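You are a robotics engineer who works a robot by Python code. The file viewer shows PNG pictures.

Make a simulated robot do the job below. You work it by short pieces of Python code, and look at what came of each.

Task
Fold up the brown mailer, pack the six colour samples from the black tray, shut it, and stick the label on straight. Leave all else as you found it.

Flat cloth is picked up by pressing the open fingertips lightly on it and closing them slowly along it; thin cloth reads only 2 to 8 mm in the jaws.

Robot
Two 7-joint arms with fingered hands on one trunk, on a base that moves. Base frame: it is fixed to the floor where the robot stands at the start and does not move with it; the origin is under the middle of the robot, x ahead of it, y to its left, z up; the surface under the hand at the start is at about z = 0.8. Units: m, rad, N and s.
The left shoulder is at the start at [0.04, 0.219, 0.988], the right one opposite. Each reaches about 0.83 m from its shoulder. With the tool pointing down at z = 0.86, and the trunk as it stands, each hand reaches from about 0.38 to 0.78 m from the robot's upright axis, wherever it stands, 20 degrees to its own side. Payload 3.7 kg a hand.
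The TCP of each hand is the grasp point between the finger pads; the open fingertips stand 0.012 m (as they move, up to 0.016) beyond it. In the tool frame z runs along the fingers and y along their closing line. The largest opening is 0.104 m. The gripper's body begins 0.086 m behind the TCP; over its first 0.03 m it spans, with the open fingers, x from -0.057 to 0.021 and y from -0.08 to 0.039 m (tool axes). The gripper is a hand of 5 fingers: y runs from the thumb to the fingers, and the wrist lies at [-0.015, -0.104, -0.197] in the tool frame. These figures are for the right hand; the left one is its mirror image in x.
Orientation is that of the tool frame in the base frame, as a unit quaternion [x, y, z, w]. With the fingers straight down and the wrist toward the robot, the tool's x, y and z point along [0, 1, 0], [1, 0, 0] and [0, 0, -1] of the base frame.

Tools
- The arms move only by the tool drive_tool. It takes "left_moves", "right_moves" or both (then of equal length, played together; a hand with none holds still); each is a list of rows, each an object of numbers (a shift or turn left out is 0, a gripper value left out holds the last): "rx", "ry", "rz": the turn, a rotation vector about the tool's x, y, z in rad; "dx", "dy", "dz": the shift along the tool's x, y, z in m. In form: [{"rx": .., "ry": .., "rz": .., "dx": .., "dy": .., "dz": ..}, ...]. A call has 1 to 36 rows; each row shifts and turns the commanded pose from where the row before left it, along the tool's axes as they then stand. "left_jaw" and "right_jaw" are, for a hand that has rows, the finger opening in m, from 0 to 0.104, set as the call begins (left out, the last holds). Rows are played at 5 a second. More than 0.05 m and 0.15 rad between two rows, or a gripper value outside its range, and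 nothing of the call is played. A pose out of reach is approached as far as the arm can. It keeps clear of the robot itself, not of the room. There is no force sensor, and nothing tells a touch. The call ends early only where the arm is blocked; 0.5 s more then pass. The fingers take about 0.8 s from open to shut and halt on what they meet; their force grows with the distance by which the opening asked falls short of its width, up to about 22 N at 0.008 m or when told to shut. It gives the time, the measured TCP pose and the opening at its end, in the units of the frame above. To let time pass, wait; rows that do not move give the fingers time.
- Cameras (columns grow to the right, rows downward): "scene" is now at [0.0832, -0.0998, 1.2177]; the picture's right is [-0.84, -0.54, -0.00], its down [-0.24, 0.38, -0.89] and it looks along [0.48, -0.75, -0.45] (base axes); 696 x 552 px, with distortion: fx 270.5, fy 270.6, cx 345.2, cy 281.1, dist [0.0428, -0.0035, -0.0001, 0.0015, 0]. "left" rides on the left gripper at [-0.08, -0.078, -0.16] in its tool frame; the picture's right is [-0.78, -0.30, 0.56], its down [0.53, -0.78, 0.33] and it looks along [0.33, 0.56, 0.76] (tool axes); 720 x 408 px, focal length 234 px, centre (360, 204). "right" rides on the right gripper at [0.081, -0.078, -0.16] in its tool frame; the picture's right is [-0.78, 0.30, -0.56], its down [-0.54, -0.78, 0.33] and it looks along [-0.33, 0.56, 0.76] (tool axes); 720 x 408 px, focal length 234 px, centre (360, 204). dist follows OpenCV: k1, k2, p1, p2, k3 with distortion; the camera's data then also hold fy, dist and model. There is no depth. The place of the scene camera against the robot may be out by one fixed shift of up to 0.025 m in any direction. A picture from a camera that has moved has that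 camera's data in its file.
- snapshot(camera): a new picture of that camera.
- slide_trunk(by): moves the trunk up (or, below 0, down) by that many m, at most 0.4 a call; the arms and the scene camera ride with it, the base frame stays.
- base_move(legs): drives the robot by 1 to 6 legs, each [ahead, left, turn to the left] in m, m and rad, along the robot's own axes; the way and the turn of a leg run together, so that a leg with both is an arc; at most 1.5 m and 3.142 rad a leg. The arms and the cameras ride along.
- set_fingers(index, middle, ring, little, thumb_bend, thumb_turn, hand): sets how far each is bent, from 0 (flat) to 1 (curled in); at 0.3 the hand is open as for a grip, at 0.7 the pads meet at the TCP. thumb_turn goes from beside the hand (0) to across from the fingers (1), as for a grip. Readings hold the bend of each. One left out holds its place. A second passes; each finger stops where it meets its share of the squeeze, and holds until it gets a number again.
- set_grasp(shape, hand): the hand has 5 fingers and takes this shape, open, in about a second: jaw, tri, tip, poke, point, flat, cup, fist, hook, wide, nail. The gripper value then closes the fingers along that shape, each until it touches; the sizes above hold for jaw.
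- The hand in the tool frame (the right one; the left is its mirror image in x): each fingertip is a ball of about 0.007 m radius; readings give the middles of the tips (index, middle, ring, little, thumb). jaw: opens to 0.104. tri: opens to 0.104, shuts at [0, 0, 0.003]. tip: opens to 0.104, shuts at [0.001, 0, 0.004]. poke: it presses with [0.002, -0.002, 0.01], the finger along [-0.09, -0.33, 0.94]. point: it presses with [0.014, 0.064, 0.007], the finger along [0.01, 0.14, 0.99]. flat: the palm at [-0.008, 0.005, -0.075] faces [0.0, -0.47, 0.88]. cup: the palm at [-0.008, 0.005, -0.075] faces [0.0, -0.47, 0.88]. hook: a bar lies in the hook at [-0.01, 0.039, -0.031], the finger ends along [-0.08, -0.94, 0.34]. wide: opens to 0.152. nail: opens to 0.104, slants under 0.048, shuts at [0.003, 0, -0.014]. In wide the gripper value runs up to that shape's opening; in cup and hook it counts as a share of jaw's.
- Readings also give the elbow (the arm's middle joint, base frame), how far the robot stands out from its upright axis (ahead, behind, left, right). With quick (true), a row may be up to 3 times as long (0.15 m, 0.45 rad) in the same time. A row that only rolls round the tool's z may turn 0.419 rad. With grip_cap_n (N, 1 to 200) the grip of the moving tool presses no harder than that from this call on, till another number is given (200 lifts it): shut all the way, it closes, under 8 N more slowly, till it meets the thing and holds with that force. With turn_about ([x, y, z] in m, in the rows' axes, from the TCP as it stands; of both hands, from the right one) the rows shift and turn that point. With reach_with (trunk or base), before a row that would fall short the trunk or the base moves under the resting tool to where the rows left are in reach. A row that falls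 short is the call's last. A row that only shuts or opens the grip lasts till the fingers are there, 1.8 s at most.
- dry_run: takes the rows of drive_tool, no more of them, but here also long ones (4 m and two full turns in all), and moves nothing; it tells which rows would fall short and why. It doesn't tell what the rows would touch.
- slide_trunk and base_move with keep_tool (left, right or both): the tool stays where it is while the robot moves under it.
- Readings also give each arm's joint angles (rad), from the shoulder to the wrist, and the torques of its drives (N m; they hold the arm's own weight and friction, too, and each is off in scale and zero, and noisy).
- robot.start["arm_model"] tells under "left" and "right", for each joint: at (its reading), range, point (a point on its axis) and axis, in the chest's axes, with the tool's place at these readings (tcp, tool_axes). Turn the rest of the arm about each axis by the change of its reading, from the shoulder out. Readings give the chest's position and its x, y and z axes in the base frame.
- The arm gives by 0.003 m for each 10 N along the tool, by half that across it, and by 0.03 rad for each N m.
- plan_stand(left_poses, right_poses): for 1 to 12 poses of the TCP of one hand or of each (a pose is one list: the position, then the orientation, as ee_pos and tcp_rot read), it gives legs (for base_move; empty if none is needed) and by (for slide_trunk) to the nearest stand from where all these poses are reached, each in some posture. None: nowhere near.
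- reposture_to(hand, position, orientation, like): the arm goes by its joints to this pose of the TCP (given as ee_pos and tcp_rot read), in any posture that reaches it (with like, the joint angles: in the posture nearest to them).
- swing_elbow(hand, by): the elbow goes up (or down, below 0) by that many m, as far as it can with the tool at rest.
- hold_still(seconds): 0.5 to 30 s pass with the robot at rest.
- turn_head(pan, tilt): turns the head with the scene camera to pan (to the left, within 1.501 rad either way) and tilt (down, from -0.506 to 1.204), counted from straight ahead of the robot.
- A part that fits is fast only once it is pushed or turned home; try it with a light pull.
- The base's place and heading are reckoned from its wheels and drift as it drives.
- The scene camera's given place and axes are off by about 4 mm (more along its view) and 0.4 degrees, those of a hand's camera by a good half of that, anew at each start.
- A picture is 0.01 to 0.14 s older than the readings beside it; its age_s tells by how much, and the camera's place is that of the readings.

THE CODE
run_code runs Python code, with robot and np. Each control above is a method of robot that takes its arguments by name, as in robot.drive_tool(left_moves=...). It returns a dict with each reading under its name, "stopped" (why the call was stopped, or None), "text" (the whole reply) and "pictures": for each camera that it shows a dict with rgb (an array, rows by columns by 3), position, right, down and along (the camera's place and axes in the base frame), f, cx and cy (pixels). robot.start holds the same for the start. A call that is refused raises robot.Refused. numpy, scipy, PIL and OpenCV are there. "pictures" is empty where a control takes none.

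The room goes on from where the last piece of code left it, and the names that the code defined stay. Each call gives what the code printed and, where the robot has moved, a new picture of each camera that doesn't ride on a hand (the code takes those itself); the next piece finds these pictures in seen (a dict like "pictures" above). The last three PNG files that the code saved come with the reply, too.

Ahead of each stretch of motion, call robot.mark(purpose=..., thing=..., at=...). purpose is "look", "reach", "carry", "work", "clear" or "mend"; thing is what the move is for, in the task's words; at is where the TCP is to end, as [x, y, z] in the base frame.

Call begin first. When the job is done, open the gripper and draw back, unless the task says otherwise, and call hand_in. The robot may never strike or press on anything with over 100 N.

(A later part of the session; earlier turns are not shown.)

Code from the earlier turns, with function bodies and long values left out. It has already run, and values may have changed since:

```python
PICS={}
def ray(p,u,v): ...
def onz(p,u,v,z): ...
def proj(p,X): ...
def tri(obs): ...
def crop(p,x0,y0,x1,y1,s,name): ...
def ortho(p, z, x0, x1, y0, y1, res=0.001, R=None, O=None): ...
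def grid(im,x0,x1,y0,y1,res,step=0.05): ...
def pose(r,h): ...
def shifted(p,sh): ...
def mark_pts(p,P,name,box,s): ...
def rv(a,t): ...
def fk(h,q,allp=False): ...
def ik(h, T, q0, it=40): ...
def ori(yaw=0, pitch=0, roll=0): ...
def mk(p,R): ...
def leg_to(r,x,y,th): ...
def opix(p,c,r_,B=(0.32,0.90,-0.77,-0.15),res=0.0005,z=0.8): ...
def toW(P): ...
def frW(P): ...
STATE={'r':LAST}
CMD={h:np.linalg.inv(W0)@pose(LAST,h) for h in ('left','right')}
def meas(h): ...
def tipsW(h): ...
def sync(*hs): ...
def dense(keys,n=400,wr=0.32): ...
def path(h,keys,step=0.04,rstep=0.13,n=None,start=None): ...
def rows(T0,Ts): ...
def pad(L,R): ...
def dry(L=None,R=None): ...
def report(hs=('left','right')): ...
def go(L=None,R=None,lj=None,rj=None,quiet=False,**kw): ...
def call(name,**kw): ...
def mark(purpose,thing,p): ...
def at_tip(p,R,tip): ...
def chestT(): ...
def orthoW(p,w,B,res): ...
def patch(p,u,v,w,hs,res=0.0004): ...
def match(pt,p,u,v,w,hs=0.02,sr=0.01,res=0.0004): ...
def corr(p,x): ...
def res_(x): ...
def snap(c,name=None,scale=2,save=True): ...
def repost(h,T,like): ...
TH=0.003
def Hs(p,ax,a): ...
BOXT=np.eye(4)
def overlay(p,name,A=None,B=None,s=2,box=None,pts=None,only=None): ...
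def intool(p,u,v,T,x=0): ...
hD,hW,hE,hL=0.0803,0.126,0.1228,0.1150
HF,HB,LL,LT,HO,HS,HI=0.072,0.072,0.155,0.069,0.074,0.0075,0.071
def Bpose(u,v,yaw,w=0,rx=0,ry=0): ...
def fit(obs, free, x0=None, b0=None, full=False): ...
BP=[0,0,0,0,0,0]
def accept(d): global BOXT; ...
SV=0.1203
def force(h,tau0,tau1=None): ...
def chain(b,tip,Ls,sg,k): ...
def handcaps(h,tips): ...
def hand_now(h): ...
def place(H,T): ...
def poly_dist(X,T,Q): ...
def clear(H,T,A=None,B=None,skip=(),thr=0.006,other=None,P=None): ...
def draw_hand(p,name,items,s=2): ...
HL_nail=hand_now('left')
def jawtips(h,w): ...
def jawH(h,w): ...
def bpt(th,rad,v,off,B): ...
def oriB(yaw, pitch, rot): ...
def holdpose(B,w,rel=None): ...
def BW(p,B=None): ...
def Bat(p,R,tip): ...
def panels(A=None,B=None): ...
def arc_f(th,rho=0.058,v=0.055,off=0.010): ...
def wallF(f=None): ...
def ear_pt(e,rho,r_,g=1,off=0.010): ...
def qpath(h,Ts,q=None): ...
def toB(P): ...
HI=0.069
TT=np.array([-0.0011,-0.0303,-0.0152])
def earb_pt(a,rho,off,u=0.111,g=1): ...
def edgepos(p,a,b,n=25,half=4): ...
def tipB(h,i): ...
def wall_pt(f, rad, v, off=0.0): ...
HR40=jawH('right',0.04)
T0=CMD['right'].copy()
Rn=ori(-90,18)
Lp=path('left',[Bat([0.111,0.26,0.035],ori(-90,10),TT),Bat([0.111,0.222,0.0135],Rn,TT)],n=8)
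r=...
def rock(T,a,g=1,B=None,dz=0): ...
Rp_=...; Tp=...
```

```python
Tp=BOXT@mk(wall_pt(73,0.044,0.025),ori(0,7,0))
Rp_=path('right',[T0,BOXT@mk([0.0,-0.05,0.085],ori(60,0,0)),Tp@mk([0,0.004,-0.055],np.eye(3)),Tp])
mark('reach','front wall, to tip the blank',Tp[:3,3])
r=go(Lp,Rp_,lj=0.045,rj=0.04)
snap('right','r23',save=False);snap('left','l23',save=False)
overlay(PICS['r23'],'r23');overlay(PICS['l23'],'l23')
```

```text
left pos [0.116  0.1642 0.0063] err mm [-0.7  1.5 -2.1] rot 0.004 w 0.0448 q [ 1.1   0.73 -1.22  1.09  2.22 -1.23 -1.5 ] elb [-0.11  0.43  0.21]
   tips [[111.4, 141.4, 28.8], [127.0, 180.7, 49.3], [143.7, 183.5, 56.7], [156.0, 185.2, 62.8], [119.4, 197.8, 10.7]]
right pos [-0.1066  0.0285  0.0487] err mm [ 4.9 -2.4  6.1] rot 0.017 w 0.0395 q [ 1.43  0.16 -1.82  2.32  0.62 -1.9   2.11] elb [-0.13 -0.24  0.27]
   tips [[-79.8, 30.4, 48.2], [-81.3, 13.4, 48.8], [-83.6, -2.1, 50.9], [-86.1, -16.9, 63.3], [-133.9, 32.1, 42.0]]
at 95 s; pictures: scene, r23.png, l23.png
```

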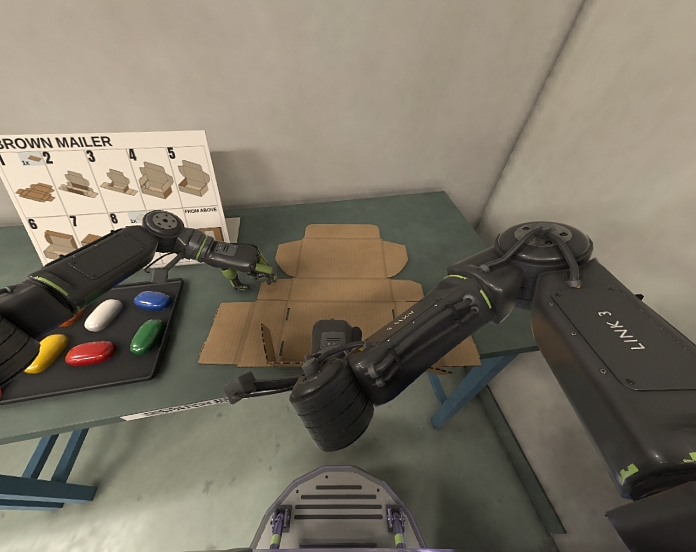

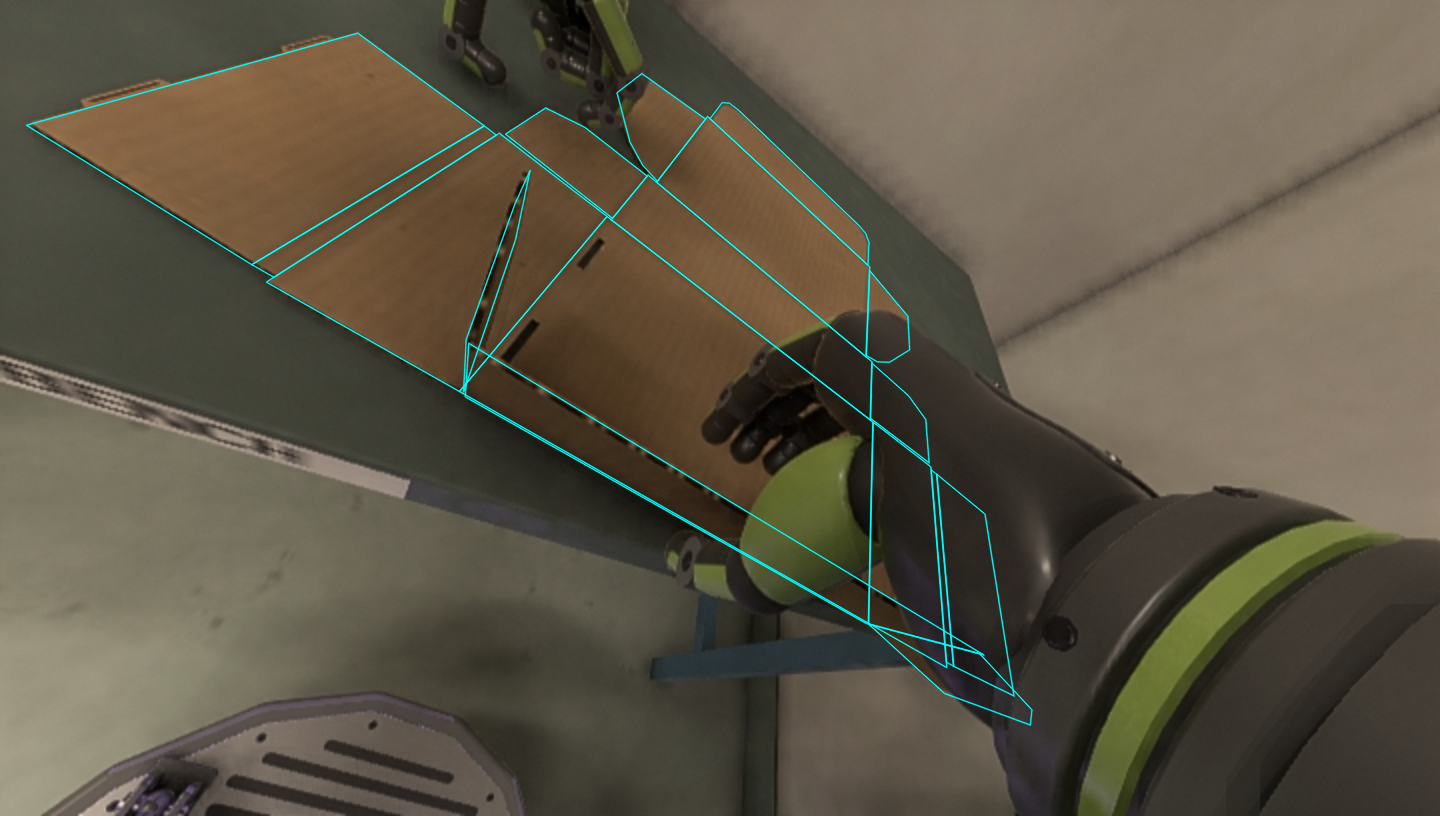

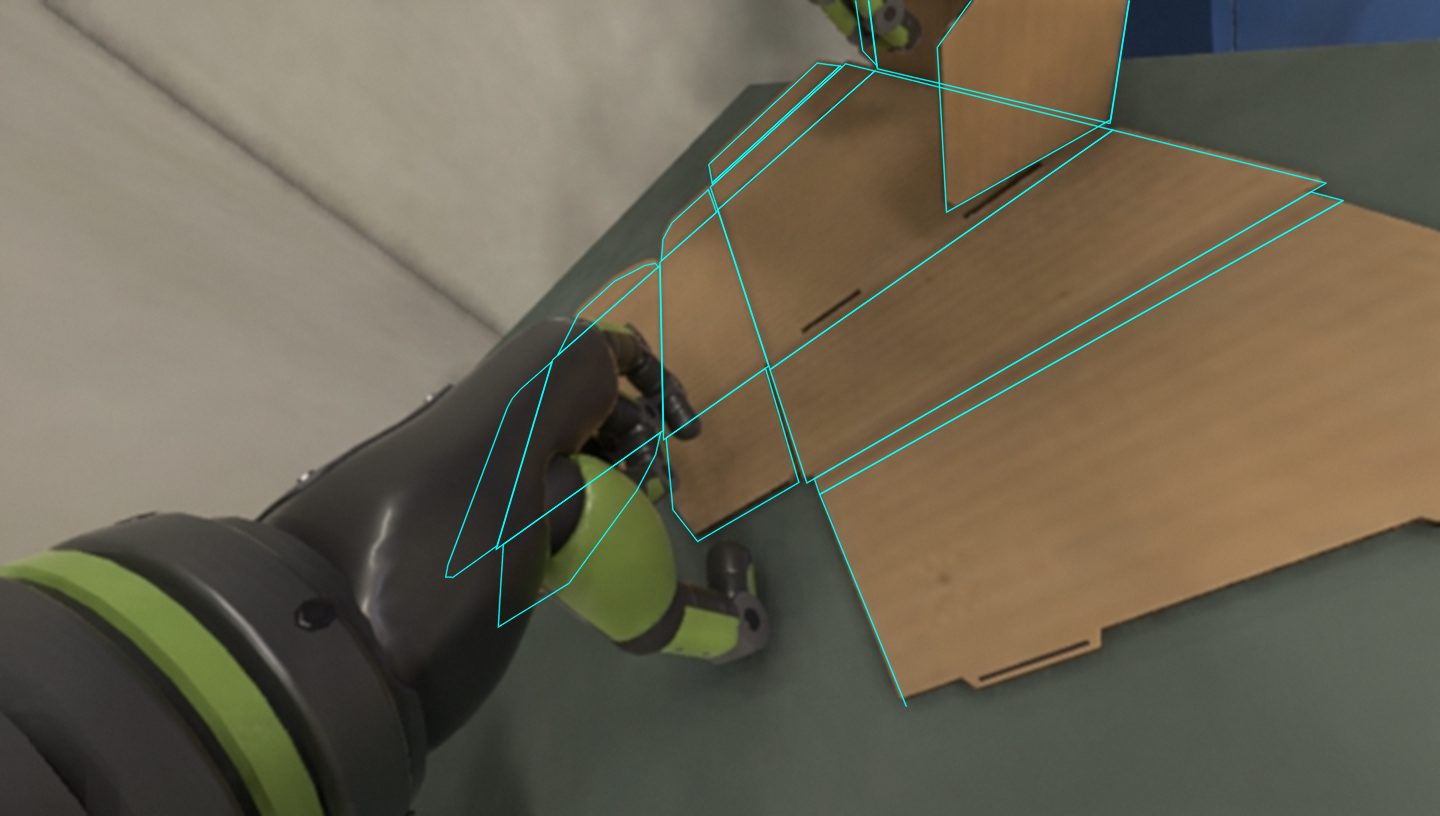

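```python
ps=snap('scene','s30');pl=snap('left','l30');pr=snap('right','r30')
overlay(ps,'s30');overlay(pl,'l30');overlay(pr,'r30')
report()
```

```text
left pos [0.116  0.1642 0.0063] err mm [-0.7  1.5 -2.1] rot 0.004 w 0.0448 q [ 1.1   0.73 -1.22  1.09  2.22 -1.23 -1.5 ] elb [-0.11  0.43  0.21]
   tips [[111.4, 141.4, 28.8], [127.0, 180.7, 49.3], [143.7, 183.5, 56.7], [156.0, 185.2, 62.8], [119.4, 197.8, 10.7]]
right pos [-0.1066  0.0285  0.0487] err mm [ 4.9 -2.4  6.1] rot 0.017 w 0.0395 q [ 1.43  0.16 -1.82  2.32  0.62 -1.9   2.11] elb [-0.13 -0.24  0.27]
   tips [[-79.8, 30.4, 48.2], [-81.3, 13.4, 48.8], [-83.6, -2.1, 50.9], [-86.1, -16.9, 63.3], [-133.9, 32.1, 42.0]]
at 95 s; pictures: s30.png, l30.png, r30.png
```

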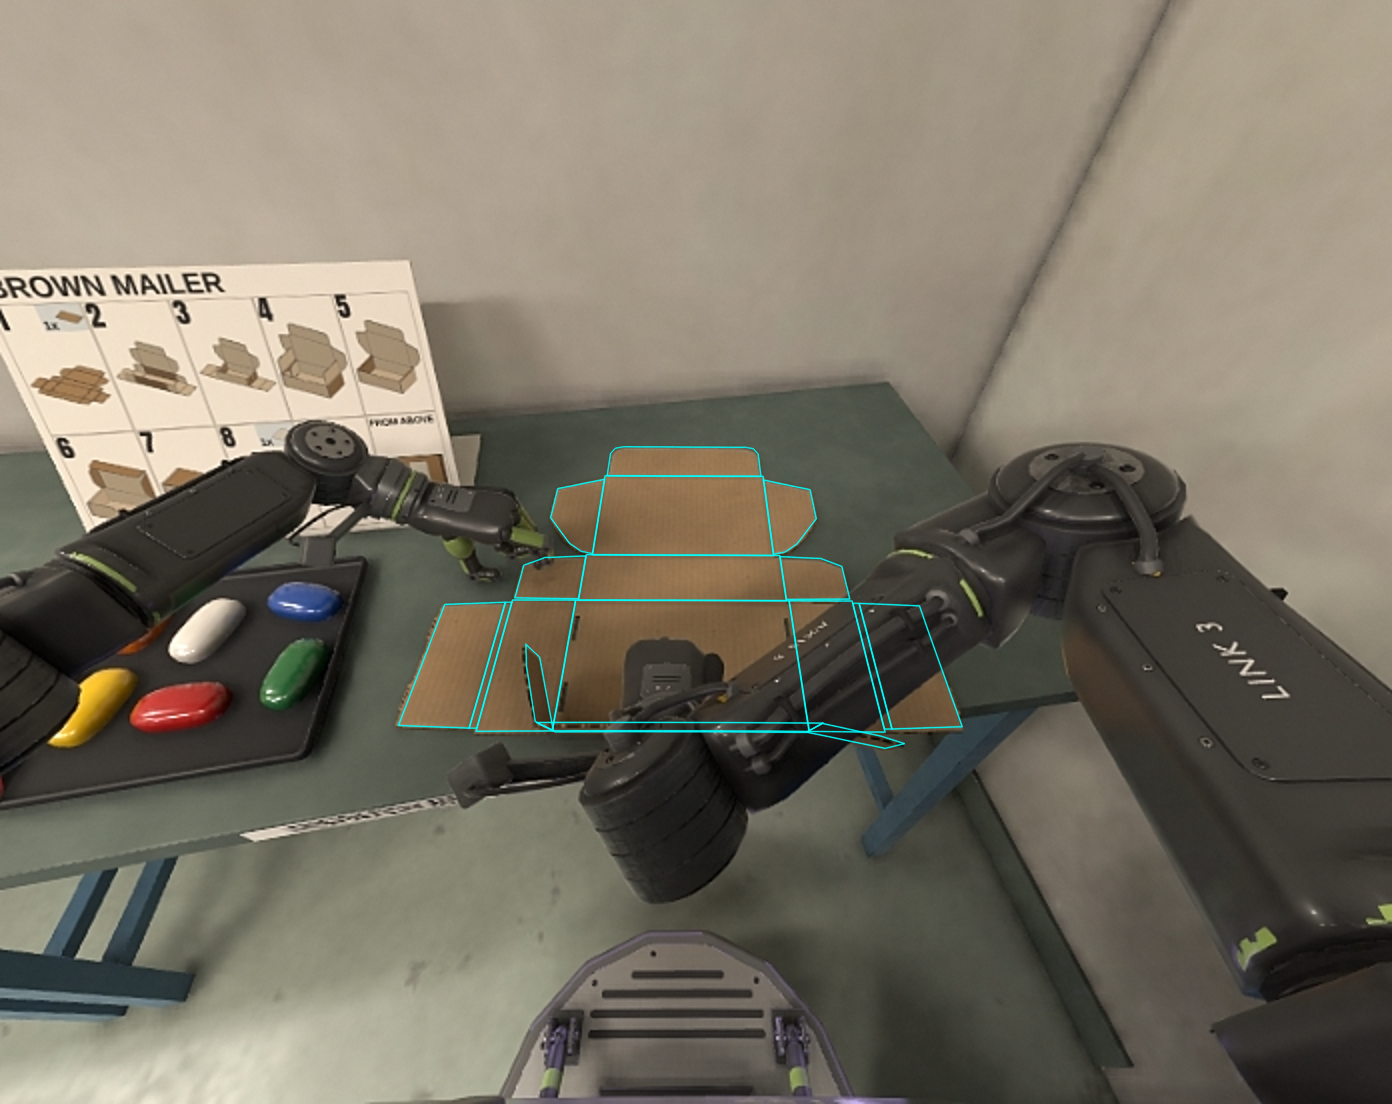

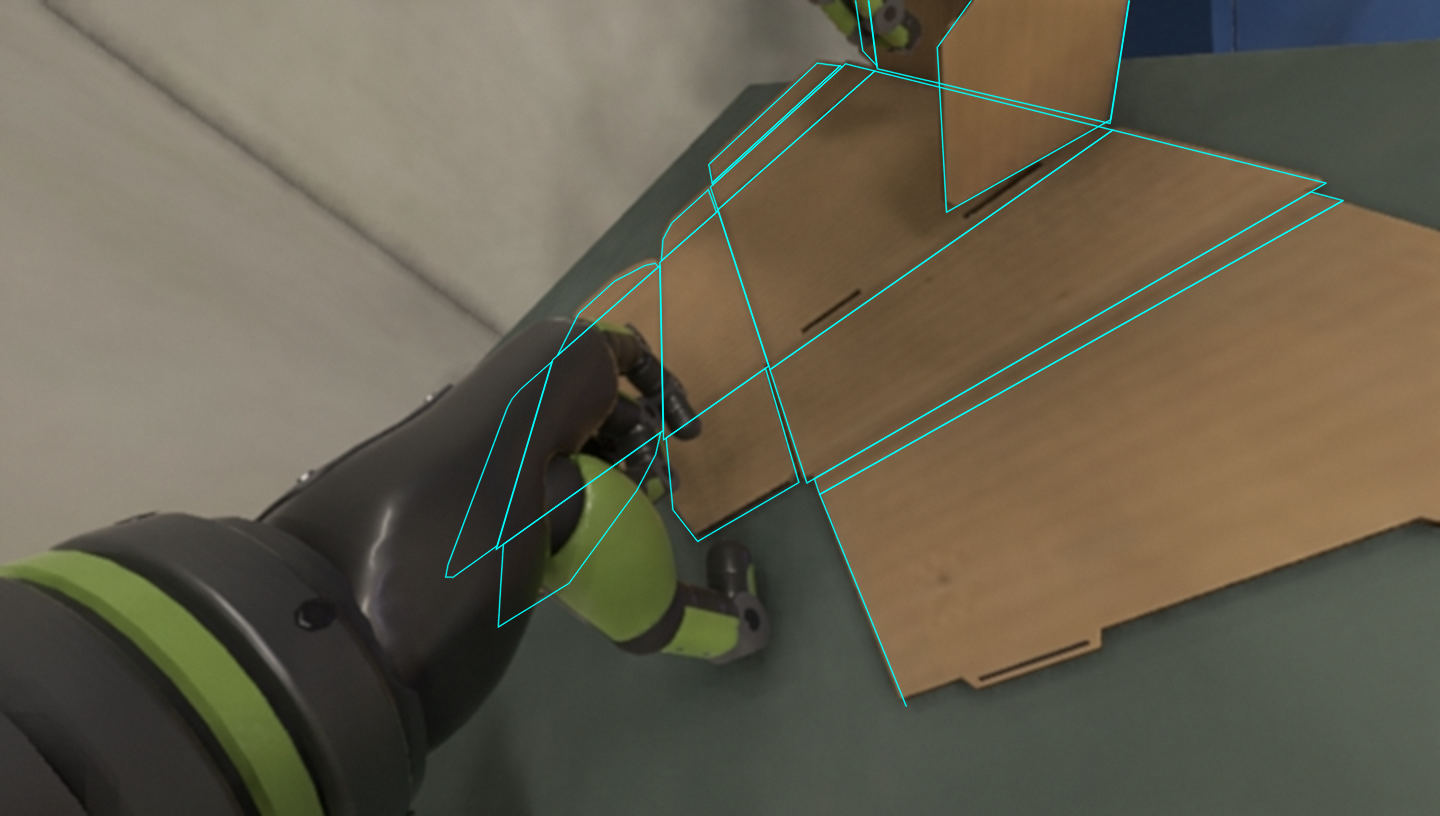

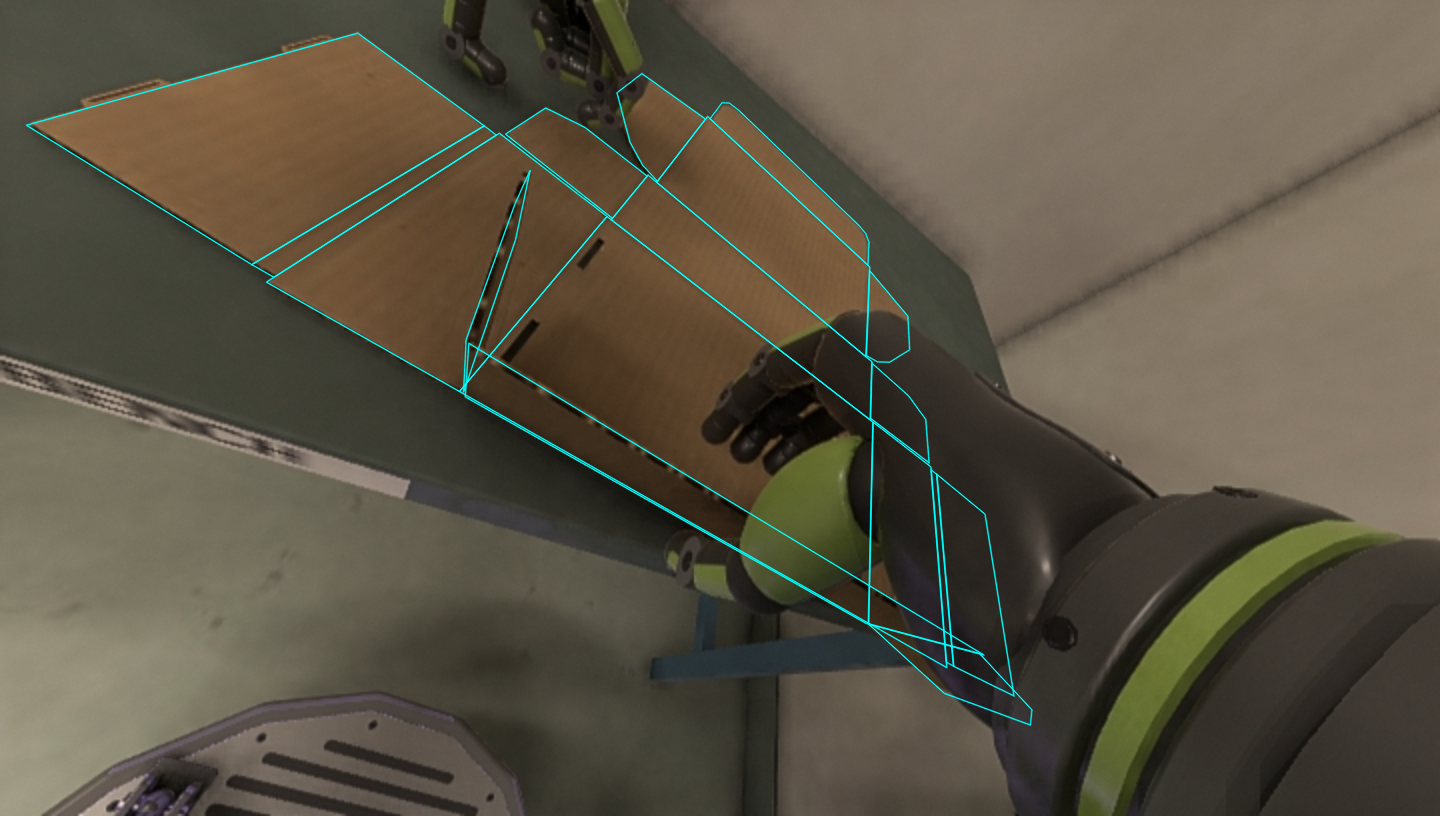

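```python
print(Tp, CMD['right'], meas('right'))
print(clear(hand_now('right'),meas('right'),thr=0.015))
print(clear(hand_now('left'),meas('left'),thr=0.015))
print(robot.start.keys()); print(STATE['r']['text'])
```

```text
[[ 0.145   0.9821  0.1206 -0.1115]
 [ 0.9894 -0.1439 -0.0177  0.031 ]
 [ 0.      0.1219 -0.9925  0.0426]
 [ 0.      0.      0.      1.    ]] [[ 0.145   0.9821  0.1206 -0.1115]
 [ 0.9894 -0.1439 -0.0177  0.031 ]
 [ 0.      0.1219 -0.9925  0.0426]
 [ 0.      0.      0.      1.    ]] [[ 0.143   0.9813  0.1288 -0.1066]
 [ 0.9896 -0.1437 -0.0033  0.0285]
 [ 0.0153  0.1279 -0.9917  0.0487]
 [ 0.      0.      0.      1.    ]]
{'t1-f': 5, 't2-f': 9}
{'t1-table': 5, 't2-table': 4}
dict_keys(['stopped', 'text', 'clock', 'left_ee_pos', 'left_tcp_rot', 'left_gripper_width', 'left_shape', 'left_bend', 'left_fingertips', 'left_joint angles', 'left_joint torques', 'left_elbow', 'right_ee_pos', 'right_tcp_rot', 'right_gripper_width', 'right_shape', 'right_bend', 'right_fingertips', 'right_joint angles', 'right_joint torques', 'right_elbow', 'trunk travel left (down, up)', 'robot x, y, heading', 'stands out', 'chest position', 'chest axes', 'head pan, tilt', 'pictures', 'arm_model'])
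clock: 95.2
left_ee_pos: [0.5323, -0.431, 0.8083]
left_tcp_rot: [0.969, -0.191, -0.029, 0.154]
left_gripper_width: 0.0448
left_shape: nail
left_bend: [0.62, 0.93, 0.95, 0.96, 0.4, 1.0]
left_fingertips: [[-0.0013, 0.0291, -0.0142], [0.0086, -0.0037, -0.0464], [0.0248, -0.0063, -0.055], [0.0367, -0.0077, -0.0618], [-0.0014, -0.0307, -0.0146]]
left_joint angles: [1.098, 0.73, -1.215, 1.091, 2.218, -1.227, -1.501]
left_joint torques: [16.58, 0.68, 5.37, 4.12, 0.93, 0.13, 0.02]
left_elbow: [0.3747, -0.1161, 1.0122]
right_ee_pos: [0.2833, -0.5083, 0.8507]
right_tcp_rot: [0.829, 0.555, 0.042, 0.049]
right_gripper_width: 0.0395
right_shape: jaw
right_bend: [0.55, 0.55, 0.54, 0.55, 0.55, 1.0]
right_fingertips: [[0.0057, 0.026, 0.0039], [-0.0113, 0.027, 0.0032], [-0.027, 0.0272, 0.0009], [-0.0418, 0.0285, -0.0117], [-0.0005, -0.0282, 0.0031]]
right_joint angles: [1.429, 0.162, -1.822, 2.316, 0.621, -1.897, 2.114]
right_joint torques: [12.12, -0.51, 6.65, 2.76, -0.93, -0.3, -0.19]
right_elbow: [0.1968, -0.7653, 1.0671]
left joints allow a turn about the tool's z of: [1.571, -0.873]
right joints allow a turn about the tool's z of: [0.873, -1.745]
trunk travel left (down, up): [-0.357, 0.114]
robot x, y, heading: [-0.0281, -0.3972, -0.396]
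stands out: [0.595, 0.37, 0.489, 0.324]
chest position: [-0.0281, -0.396, 1.1169]
chest axes: [[0.9242, -0.3819, -0.0022], [0.3819, 0.9242, -0.0013], [0.0025, 0.0003, 1.0]]
head pan, tilt: [0.002, 0.85]
at 95 s; pictures: none, as the robot has not moved
```

```python
sync('right')
mark('reach','brown mailer, front wall',Tp[:3,3])
go(R=[Tp,Tp,Tp],rj=0.0,grip_cap_n=200)
tauR0=np.array(STATE['r']['right_joint torques'])
mark('work','brown mailer',rock(Tp,7)[:3,3])
go(R=path('right',[rock(Tp,3.5),rock(Tp,7)],n=4))
pl=snap('left','l31');pr=snap('right','r31')
Bt=rock(BOXT,7)
overlay(pl,'l31',A={'oR':7},B=Bt);overlay(pr,'r31',A={'oR':7},B=Bt)
```

```text
right pos [-0.1116  0.03    0.0431] err mm [-0.1 -0.9  0.5] rot 0.01 w 0.0157 q [ 1.41  0.14 -1.83  2.31  0.62 -1.92  2.13] elb [-0.13 -0.23  0.26]
   tips [[-95.4, 33.4, 40.9], [-97.6, 16.8, 40.7], [-104.5, 1.7, 44.1], [-103.0, -13.7, 56.8], [-125.5, 32.1, 38.5]]
right pos [-0.1152  0.0238  0.064 ] err mm [-2.8 -0.8  3.3] rot 0.006 w 0.0 q [ 1.42  0.24 -1.78  2.41  0.58 -1.87  2.15] elb [-0.13 -0.27  0.27]
   tips [[-107.7, 30.9, 61.9], [-110.3, 12.2, 60.9], [-114.5, -3.3, 61.8], [-118.7, -20.2, 71.4], [-121.3, 25.8, 60.2]]
at 98 s; pictures: scene, l31.png, r31.png
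```

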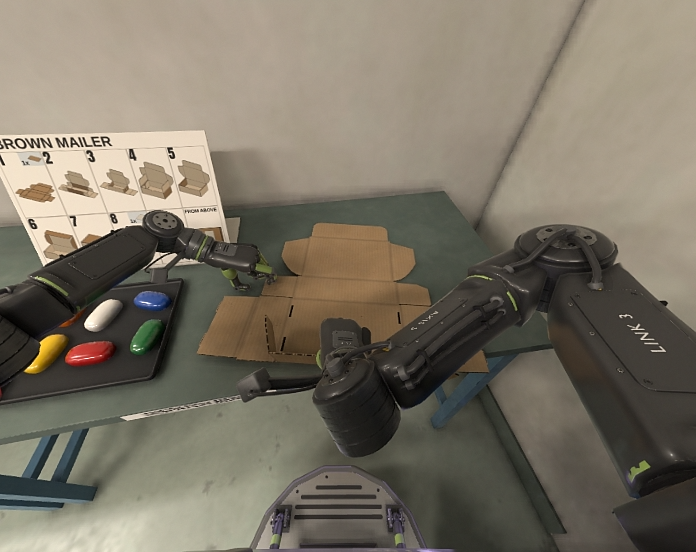

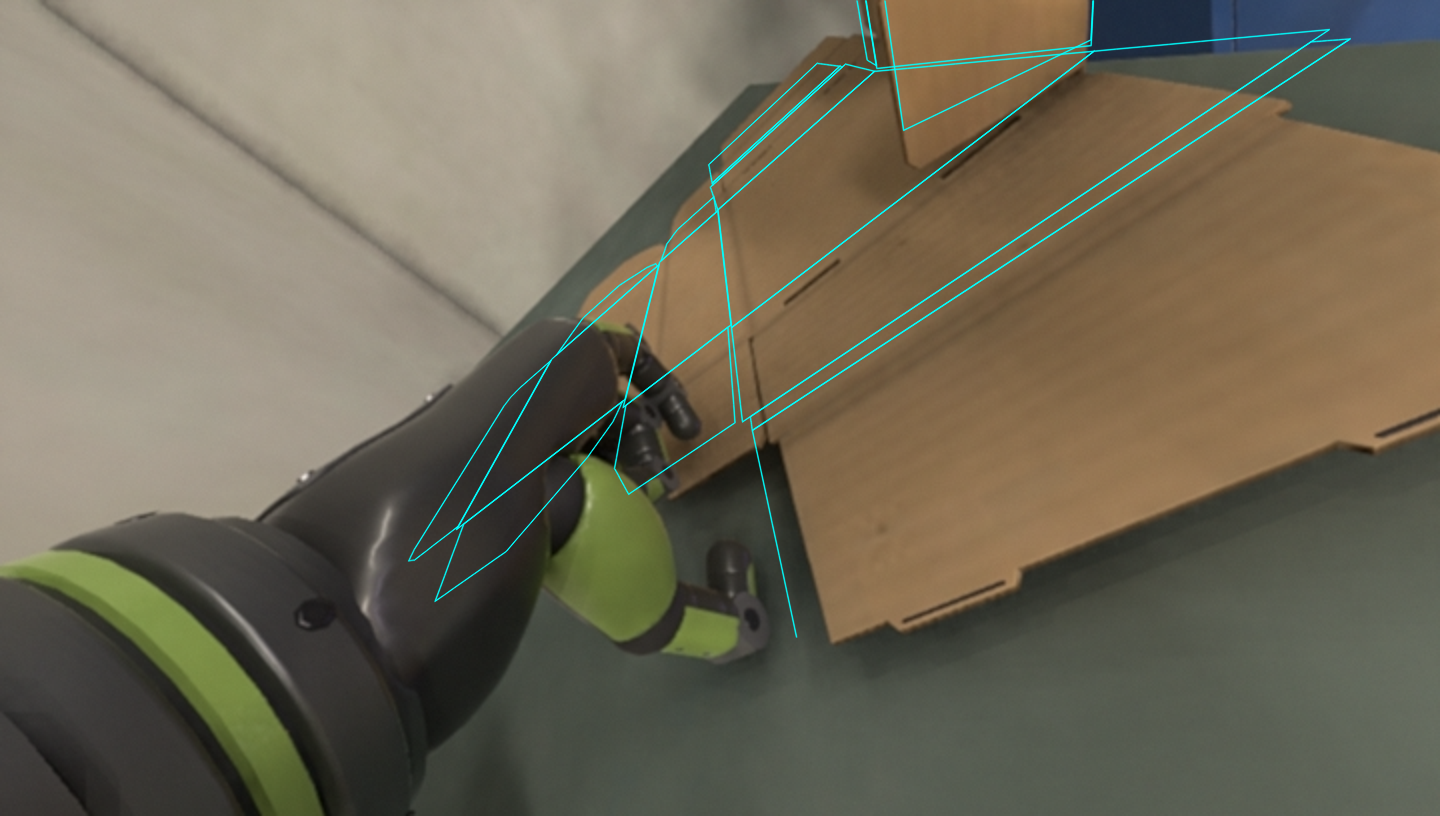

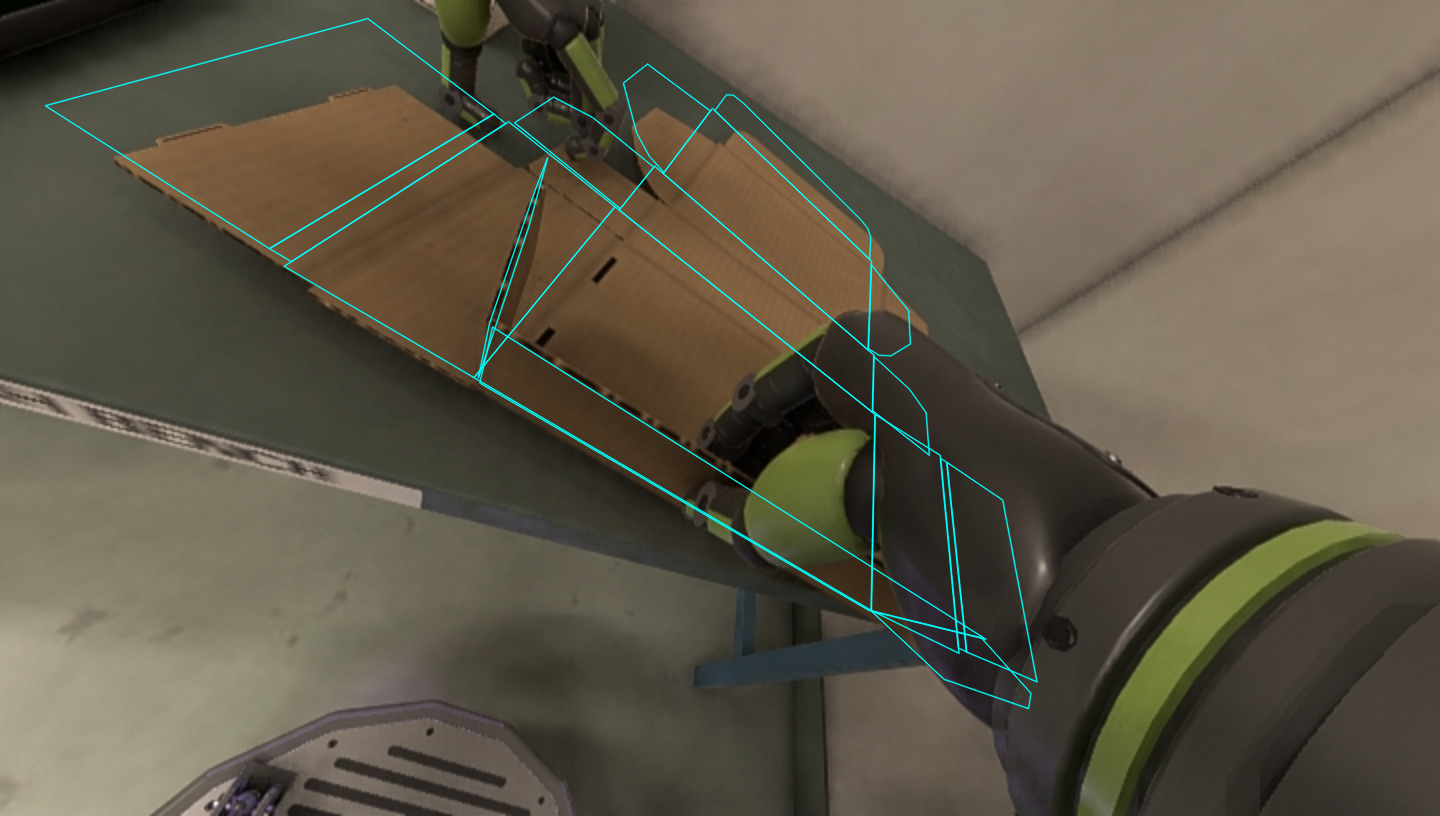

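```python
ps=snap('scene','s31')
crop(PICS['l31'],280,100,520,340,5,'a');crop(PICS['r31'],40,10,360,200,4,'b');crop(ps,180,200,500,400,4,'c')
print(BP)
```

```text
[-0.0215, -0.0075, np.float64(-8.335657716237888), 0, 0, 0]
at 98 s; pictures: a.png, b.png, c.png
```

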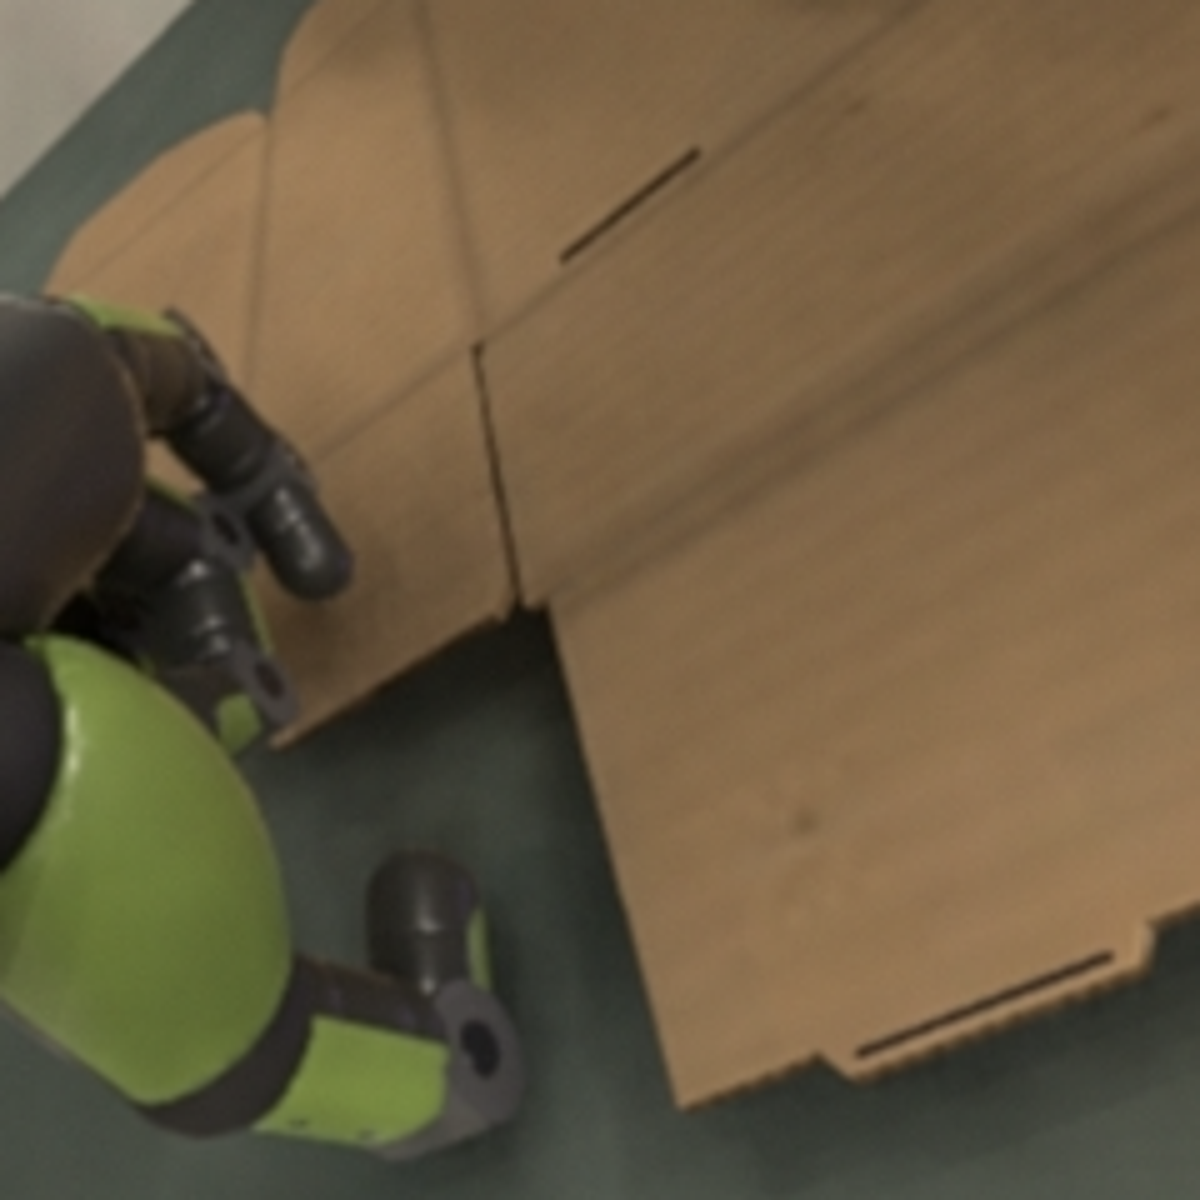

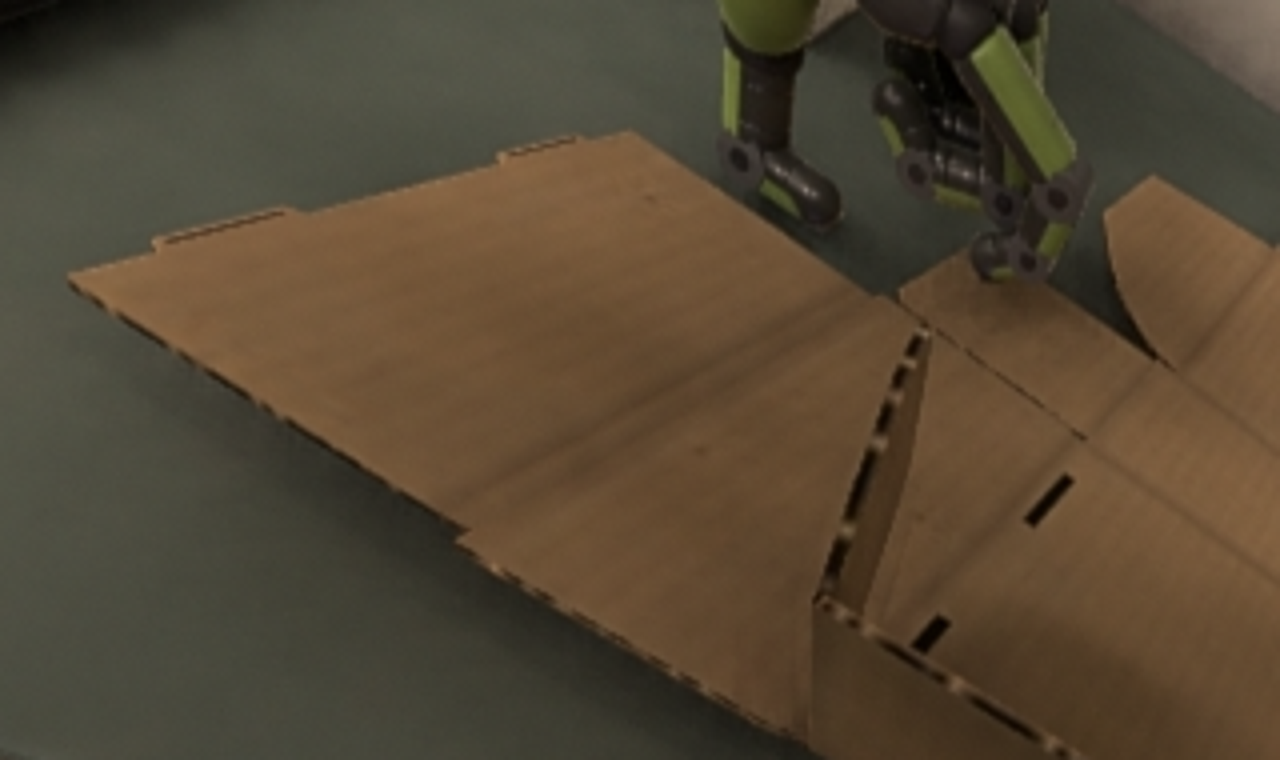

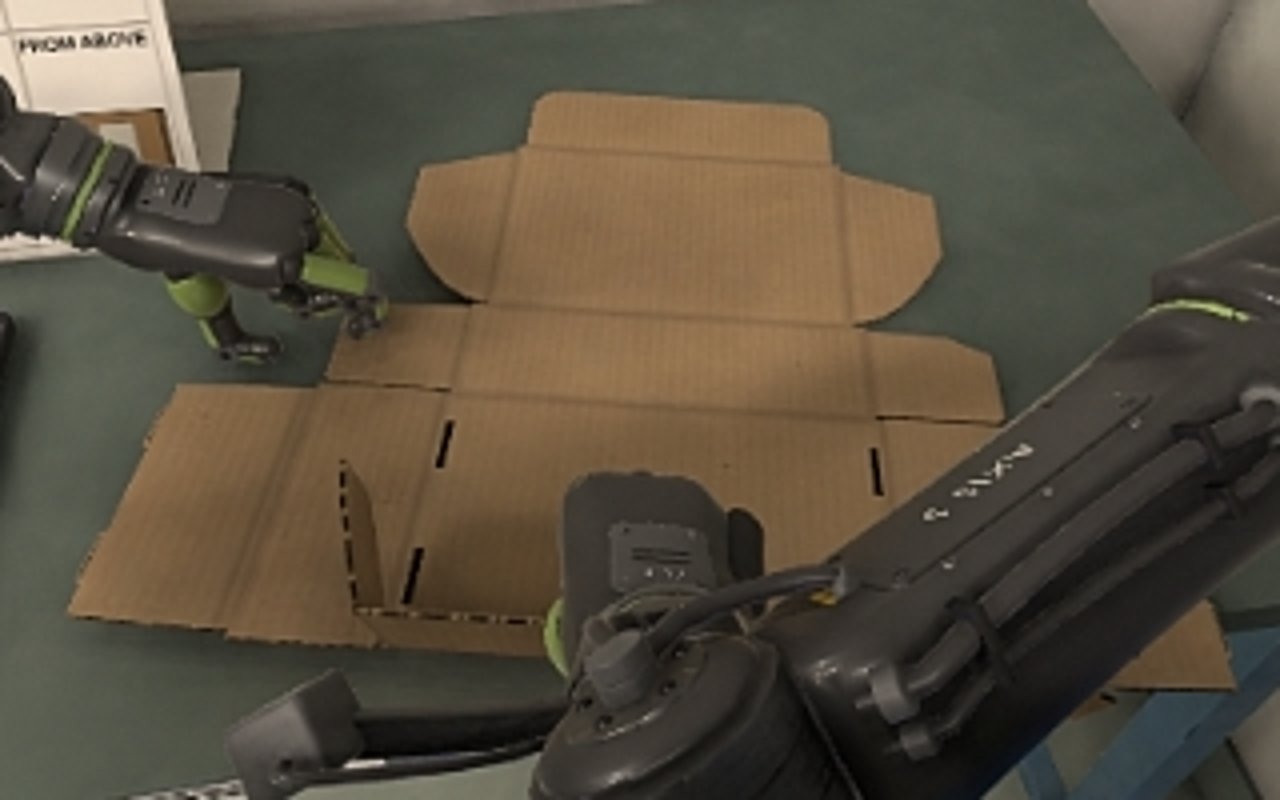

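```python
v3=hW+HO+HS+HI;u2=hD+HB+LL
def cv_(x0,y0,s):return lambda x,y:((x0+x/s)*2,(y0+y/s)*2)
a=cv_(280,100,5);b=cv_(40,10,4);c=cv_(180,200,4)
obs=[('l31','base',(hD,0.1245,TH),*a(478,345)),('l31','base',(0.0585,SV,TH),*a(563,261)),('l31','base',(0.0265,SV,TH),*a(698,151)),
('l31','iL',(0.0737,v3),*a(682,1107)),('l31','ebL',(hD+0.054,hE+0.075),*a(277,745)),('l31','oL',(hD,hW+HO),*a(525,607)),
('r31','iL',(-0.0737,v3),*b(69,276)),('r31','iL',(0.0737,v3),*b(631,131)),('r31','oL',(-hD,hW+HO),*b(458,541)),('r31','base',(0.0585,SV,TH),*b(1069,479)),('r31','base',(0.0265,SV,TH),*b(1030,524)),('r31','base',(hD,0.1245,TH),*b(1087,437)),('r31','ebL',(hD+0.003,hE+0.075),*b(901,290)),
('s31','iL',(-0.0737,v3),*c(69,611)),('s31','iL',(0.0737,v3),*c(178,384)),('s31','iR',(-0.0737,-v3),*c(1235,688)),('s31','base',(0.0585,-SV,TH),*c(875,448)),('s31','base',(0.0265,-SV,TH),*c(878,495)),
('s31','base',(0.0585,SV,TH),*c(450,421)),('s31','base',(0.0265,SV,TH),*c(440,467)),('s31','base',(-0.0265,SV,TH),*c(419,548)),('s31','base',(-0.0585,SV,TH),*c(406,603)),
('s31','lid',(u2,0.112),*c(527,147)),('s31','lid',(u2,-0.112),*c(833,164)),('s31','ebR',(hD+0.003,-hE-0.075),*c(1003,421))]
d=fit(obs,['u','v','yaw','w','rx','ry','oL','oR','b','ebL'])
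Bt=Bpose(**{k:d[k] for k in ['u','v','yaw','w','rx','ry']});At={k:d[k] for k in ['oL','oR','b','ebL']}
P=panels(At,Bt)
for n in ['base','ebL','iL','ebR','iR','tuck']:print(n,np.round(P[n][1]*1e3).tolist())
overlay(PICS['l31'],'l31',A=At,B=Bt);overlay(PICS['r31'],'r31',A=At,B=Bt)
print(clear(hand_now('left'),meas('left'),A=At,B=Bt,thr=0.015))
```

```text
{'u': -0.0299, 'v': -0.0159, 'yaw': -11.1472, 'w': 0.0106, 'rx': 2.441, 'ry': 4.1095, 'oL': -0.1162, 'oR': 1.0272, 'b': 2.8125, 'ebL': 1.2137} res [ 0.2 -0.4 -0.5  0.7 -0.4  0.9 -0.8 -0.9 -1.3  0.2  1.2  0.1 -1.6  0.9
  0.6  0.6 -1.1  0.5  0.1 -0.8 -0.5 -0.3 -0.8  0.7 -2.   0.9  0.7 -0.6
  1.8 -1.1 -0.1 -0.1  0.2 -0.5  0.8 -0.8  0.6 -1.2  0.4 -1.5  0.6 -1.2
  0.4 -1.1 -0.2 -0.1  0.5  1.1  0.4  0.7]
base [[-133.0, -124.0, 12.0], [24.0, -155.0, 1.0], [73.0, 92.0, 12.0], [-84.0, 123.0, 23.0]]
ebL [[75.0, 88.0, 11.0], [91.0, 162.0, 16.0], [141.0, 152.0, 15.0], [149.0, 126.0, 13.0], [142.0, 75.0, 10.0]]
iL [[-64.0, 202.0, 26.0], [-48.0, 269.0, 29.0], [97.0, 241.0, 18.0], [86.0, 172.0, 15.0]]
ebR [[27.0, -152.0, 1.0], [13.0, -226.0, -2.0], [63.0, -236.0, -3.0], [80.0, -215.0, -3.0], [93.0, -165.0, -0.0]]
iR [[-146.0, -204.0, 10.0], [-156.0, -273.0, 8.0], [-12.0, -301.0, -2.0], [5.0, -234.0, -1.0]]
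tuck [[249.0, -186.0, -4.0], [300.0, -196.0, -5.0], [314.0, -192.0, -5.0], [321.0, -181.0, -4.0], [358.0, 3.0, 4.0], [356.0, 15.0, 4.0], [344.0, 24.0, 5.0], [293.0, 34.0, 6.0]]
{'i2-ebL': 6, 'm1-ebL': 15, 't1-table': 5, 't2-table': 4}
at 98 s; pictures: l31.png, r31.png
```

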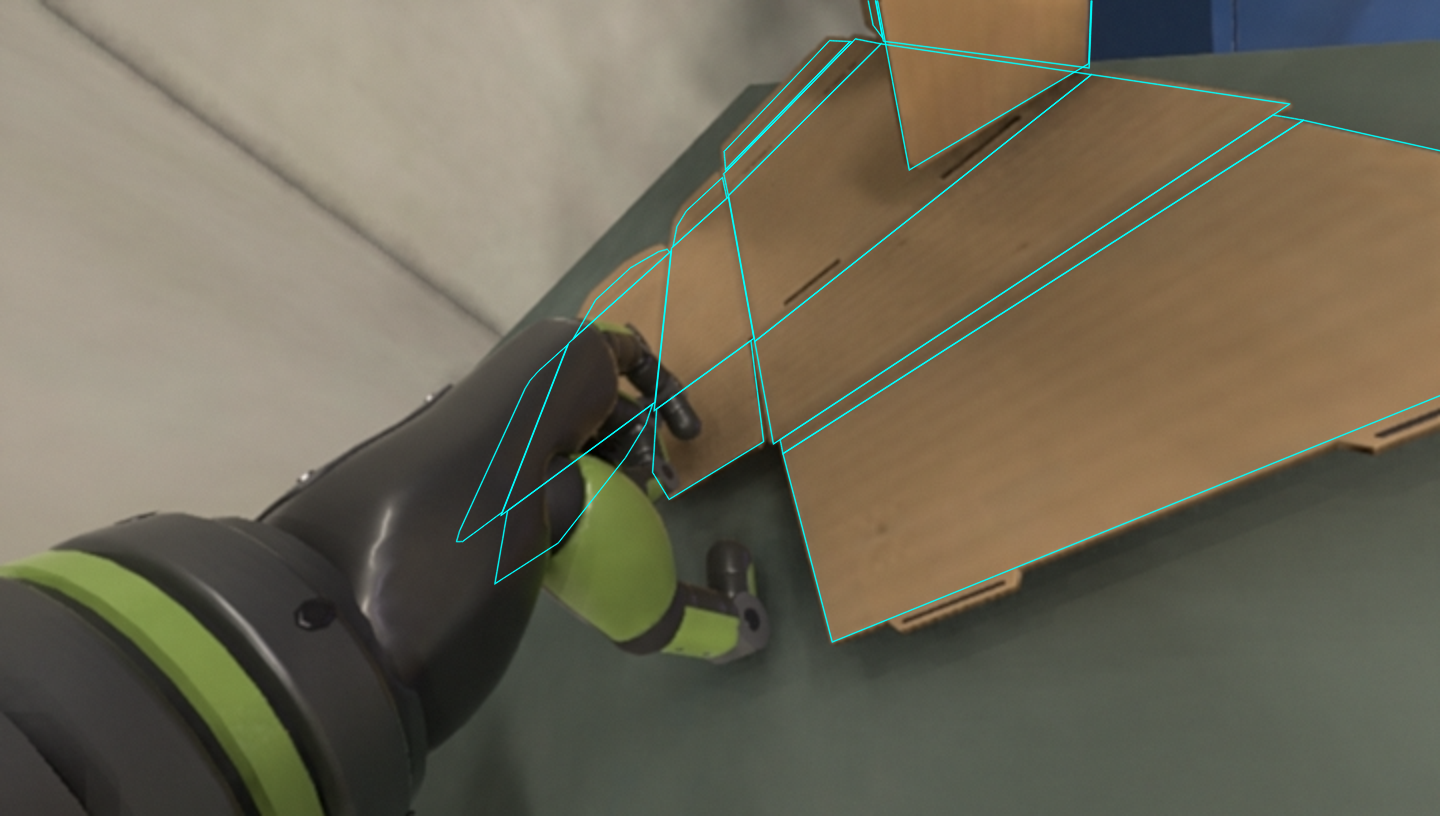

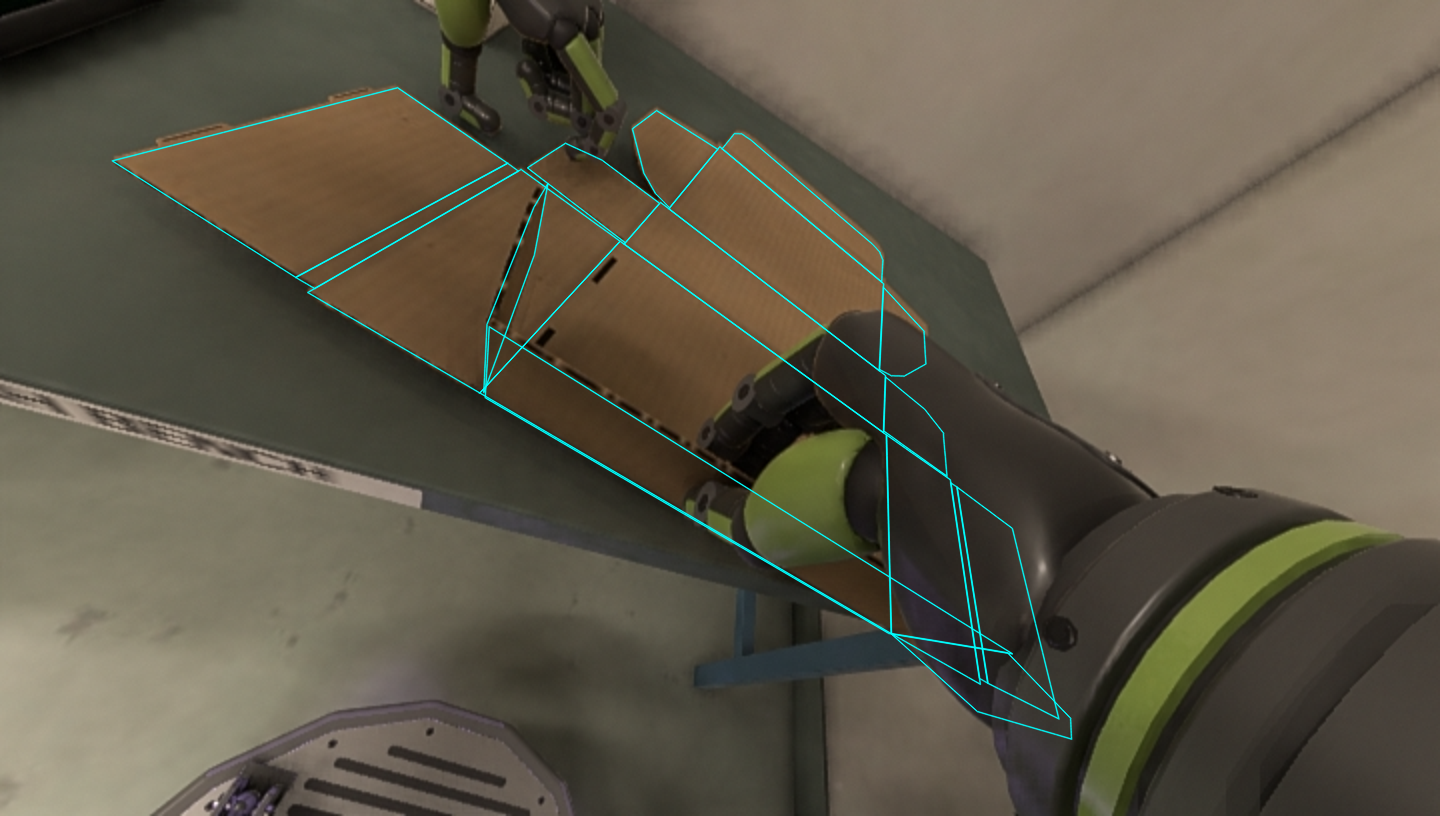

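```python
Bf=Bpose(d['u'],d['v'],d['yaw'])
Bt2=rock(Bt,2,B=Bf)
Rl=Bf[:3,:3]@ori(-90,24)
def Lp(u,v,w,R=Rl): return at_tip((Bf@np.r_[u,v,w,1])[:3],R,TT)
T1=Lp(0.111,0.213,0.0125);T2=Lp(0.111,hE+0.058,0.012)
HN=hand_now('left')
for T in (T1,T2):print(clear(HN,T,A=At,B=Bt2,thr=0.012))
R2=rock(CMD['right'],2,B=Bf)
L=path('left',[T1],n=3);L+=path('left',[T2],n=3,start=T1)
R=path('right',[R2],n=2)
dry(L,R)
```

```text
{'i2-ebL': 4, 'm1-ebL': 6, 'm2-ebL': 7, 'r1-ebL': 10, 'r2-ebL': 11, 't1-table': 4, 't2-table': 5}
{'i2-b': 8, 'i2-ebL': 7, 'm1-ebL': 8, 'm2-ebL': 10, 't1-ebL': 0, 't2-ebL': 5, 't1-table': 3, 't2-table': 4}
every row is in reach
left fingertips at the last pose, as now bent (base frame): [[0.501, -0.504, 0.837], [0.528, -0.469, 0.853], [0.545, -0.47, 0.859], [0.557, -0.471, 0.865], [0.524, -0.454, 0.813]]
right fingertips at the last pose, as now bent (base frame): [[0.284, -0.507, 0.868], [0.277, -0.524, 0.866], [0.269, -0.539, 0.867], [0.26, -0.554, 0.876], [0.27, -0.508, 0.867]]
at 98 s; pictures: scene
```

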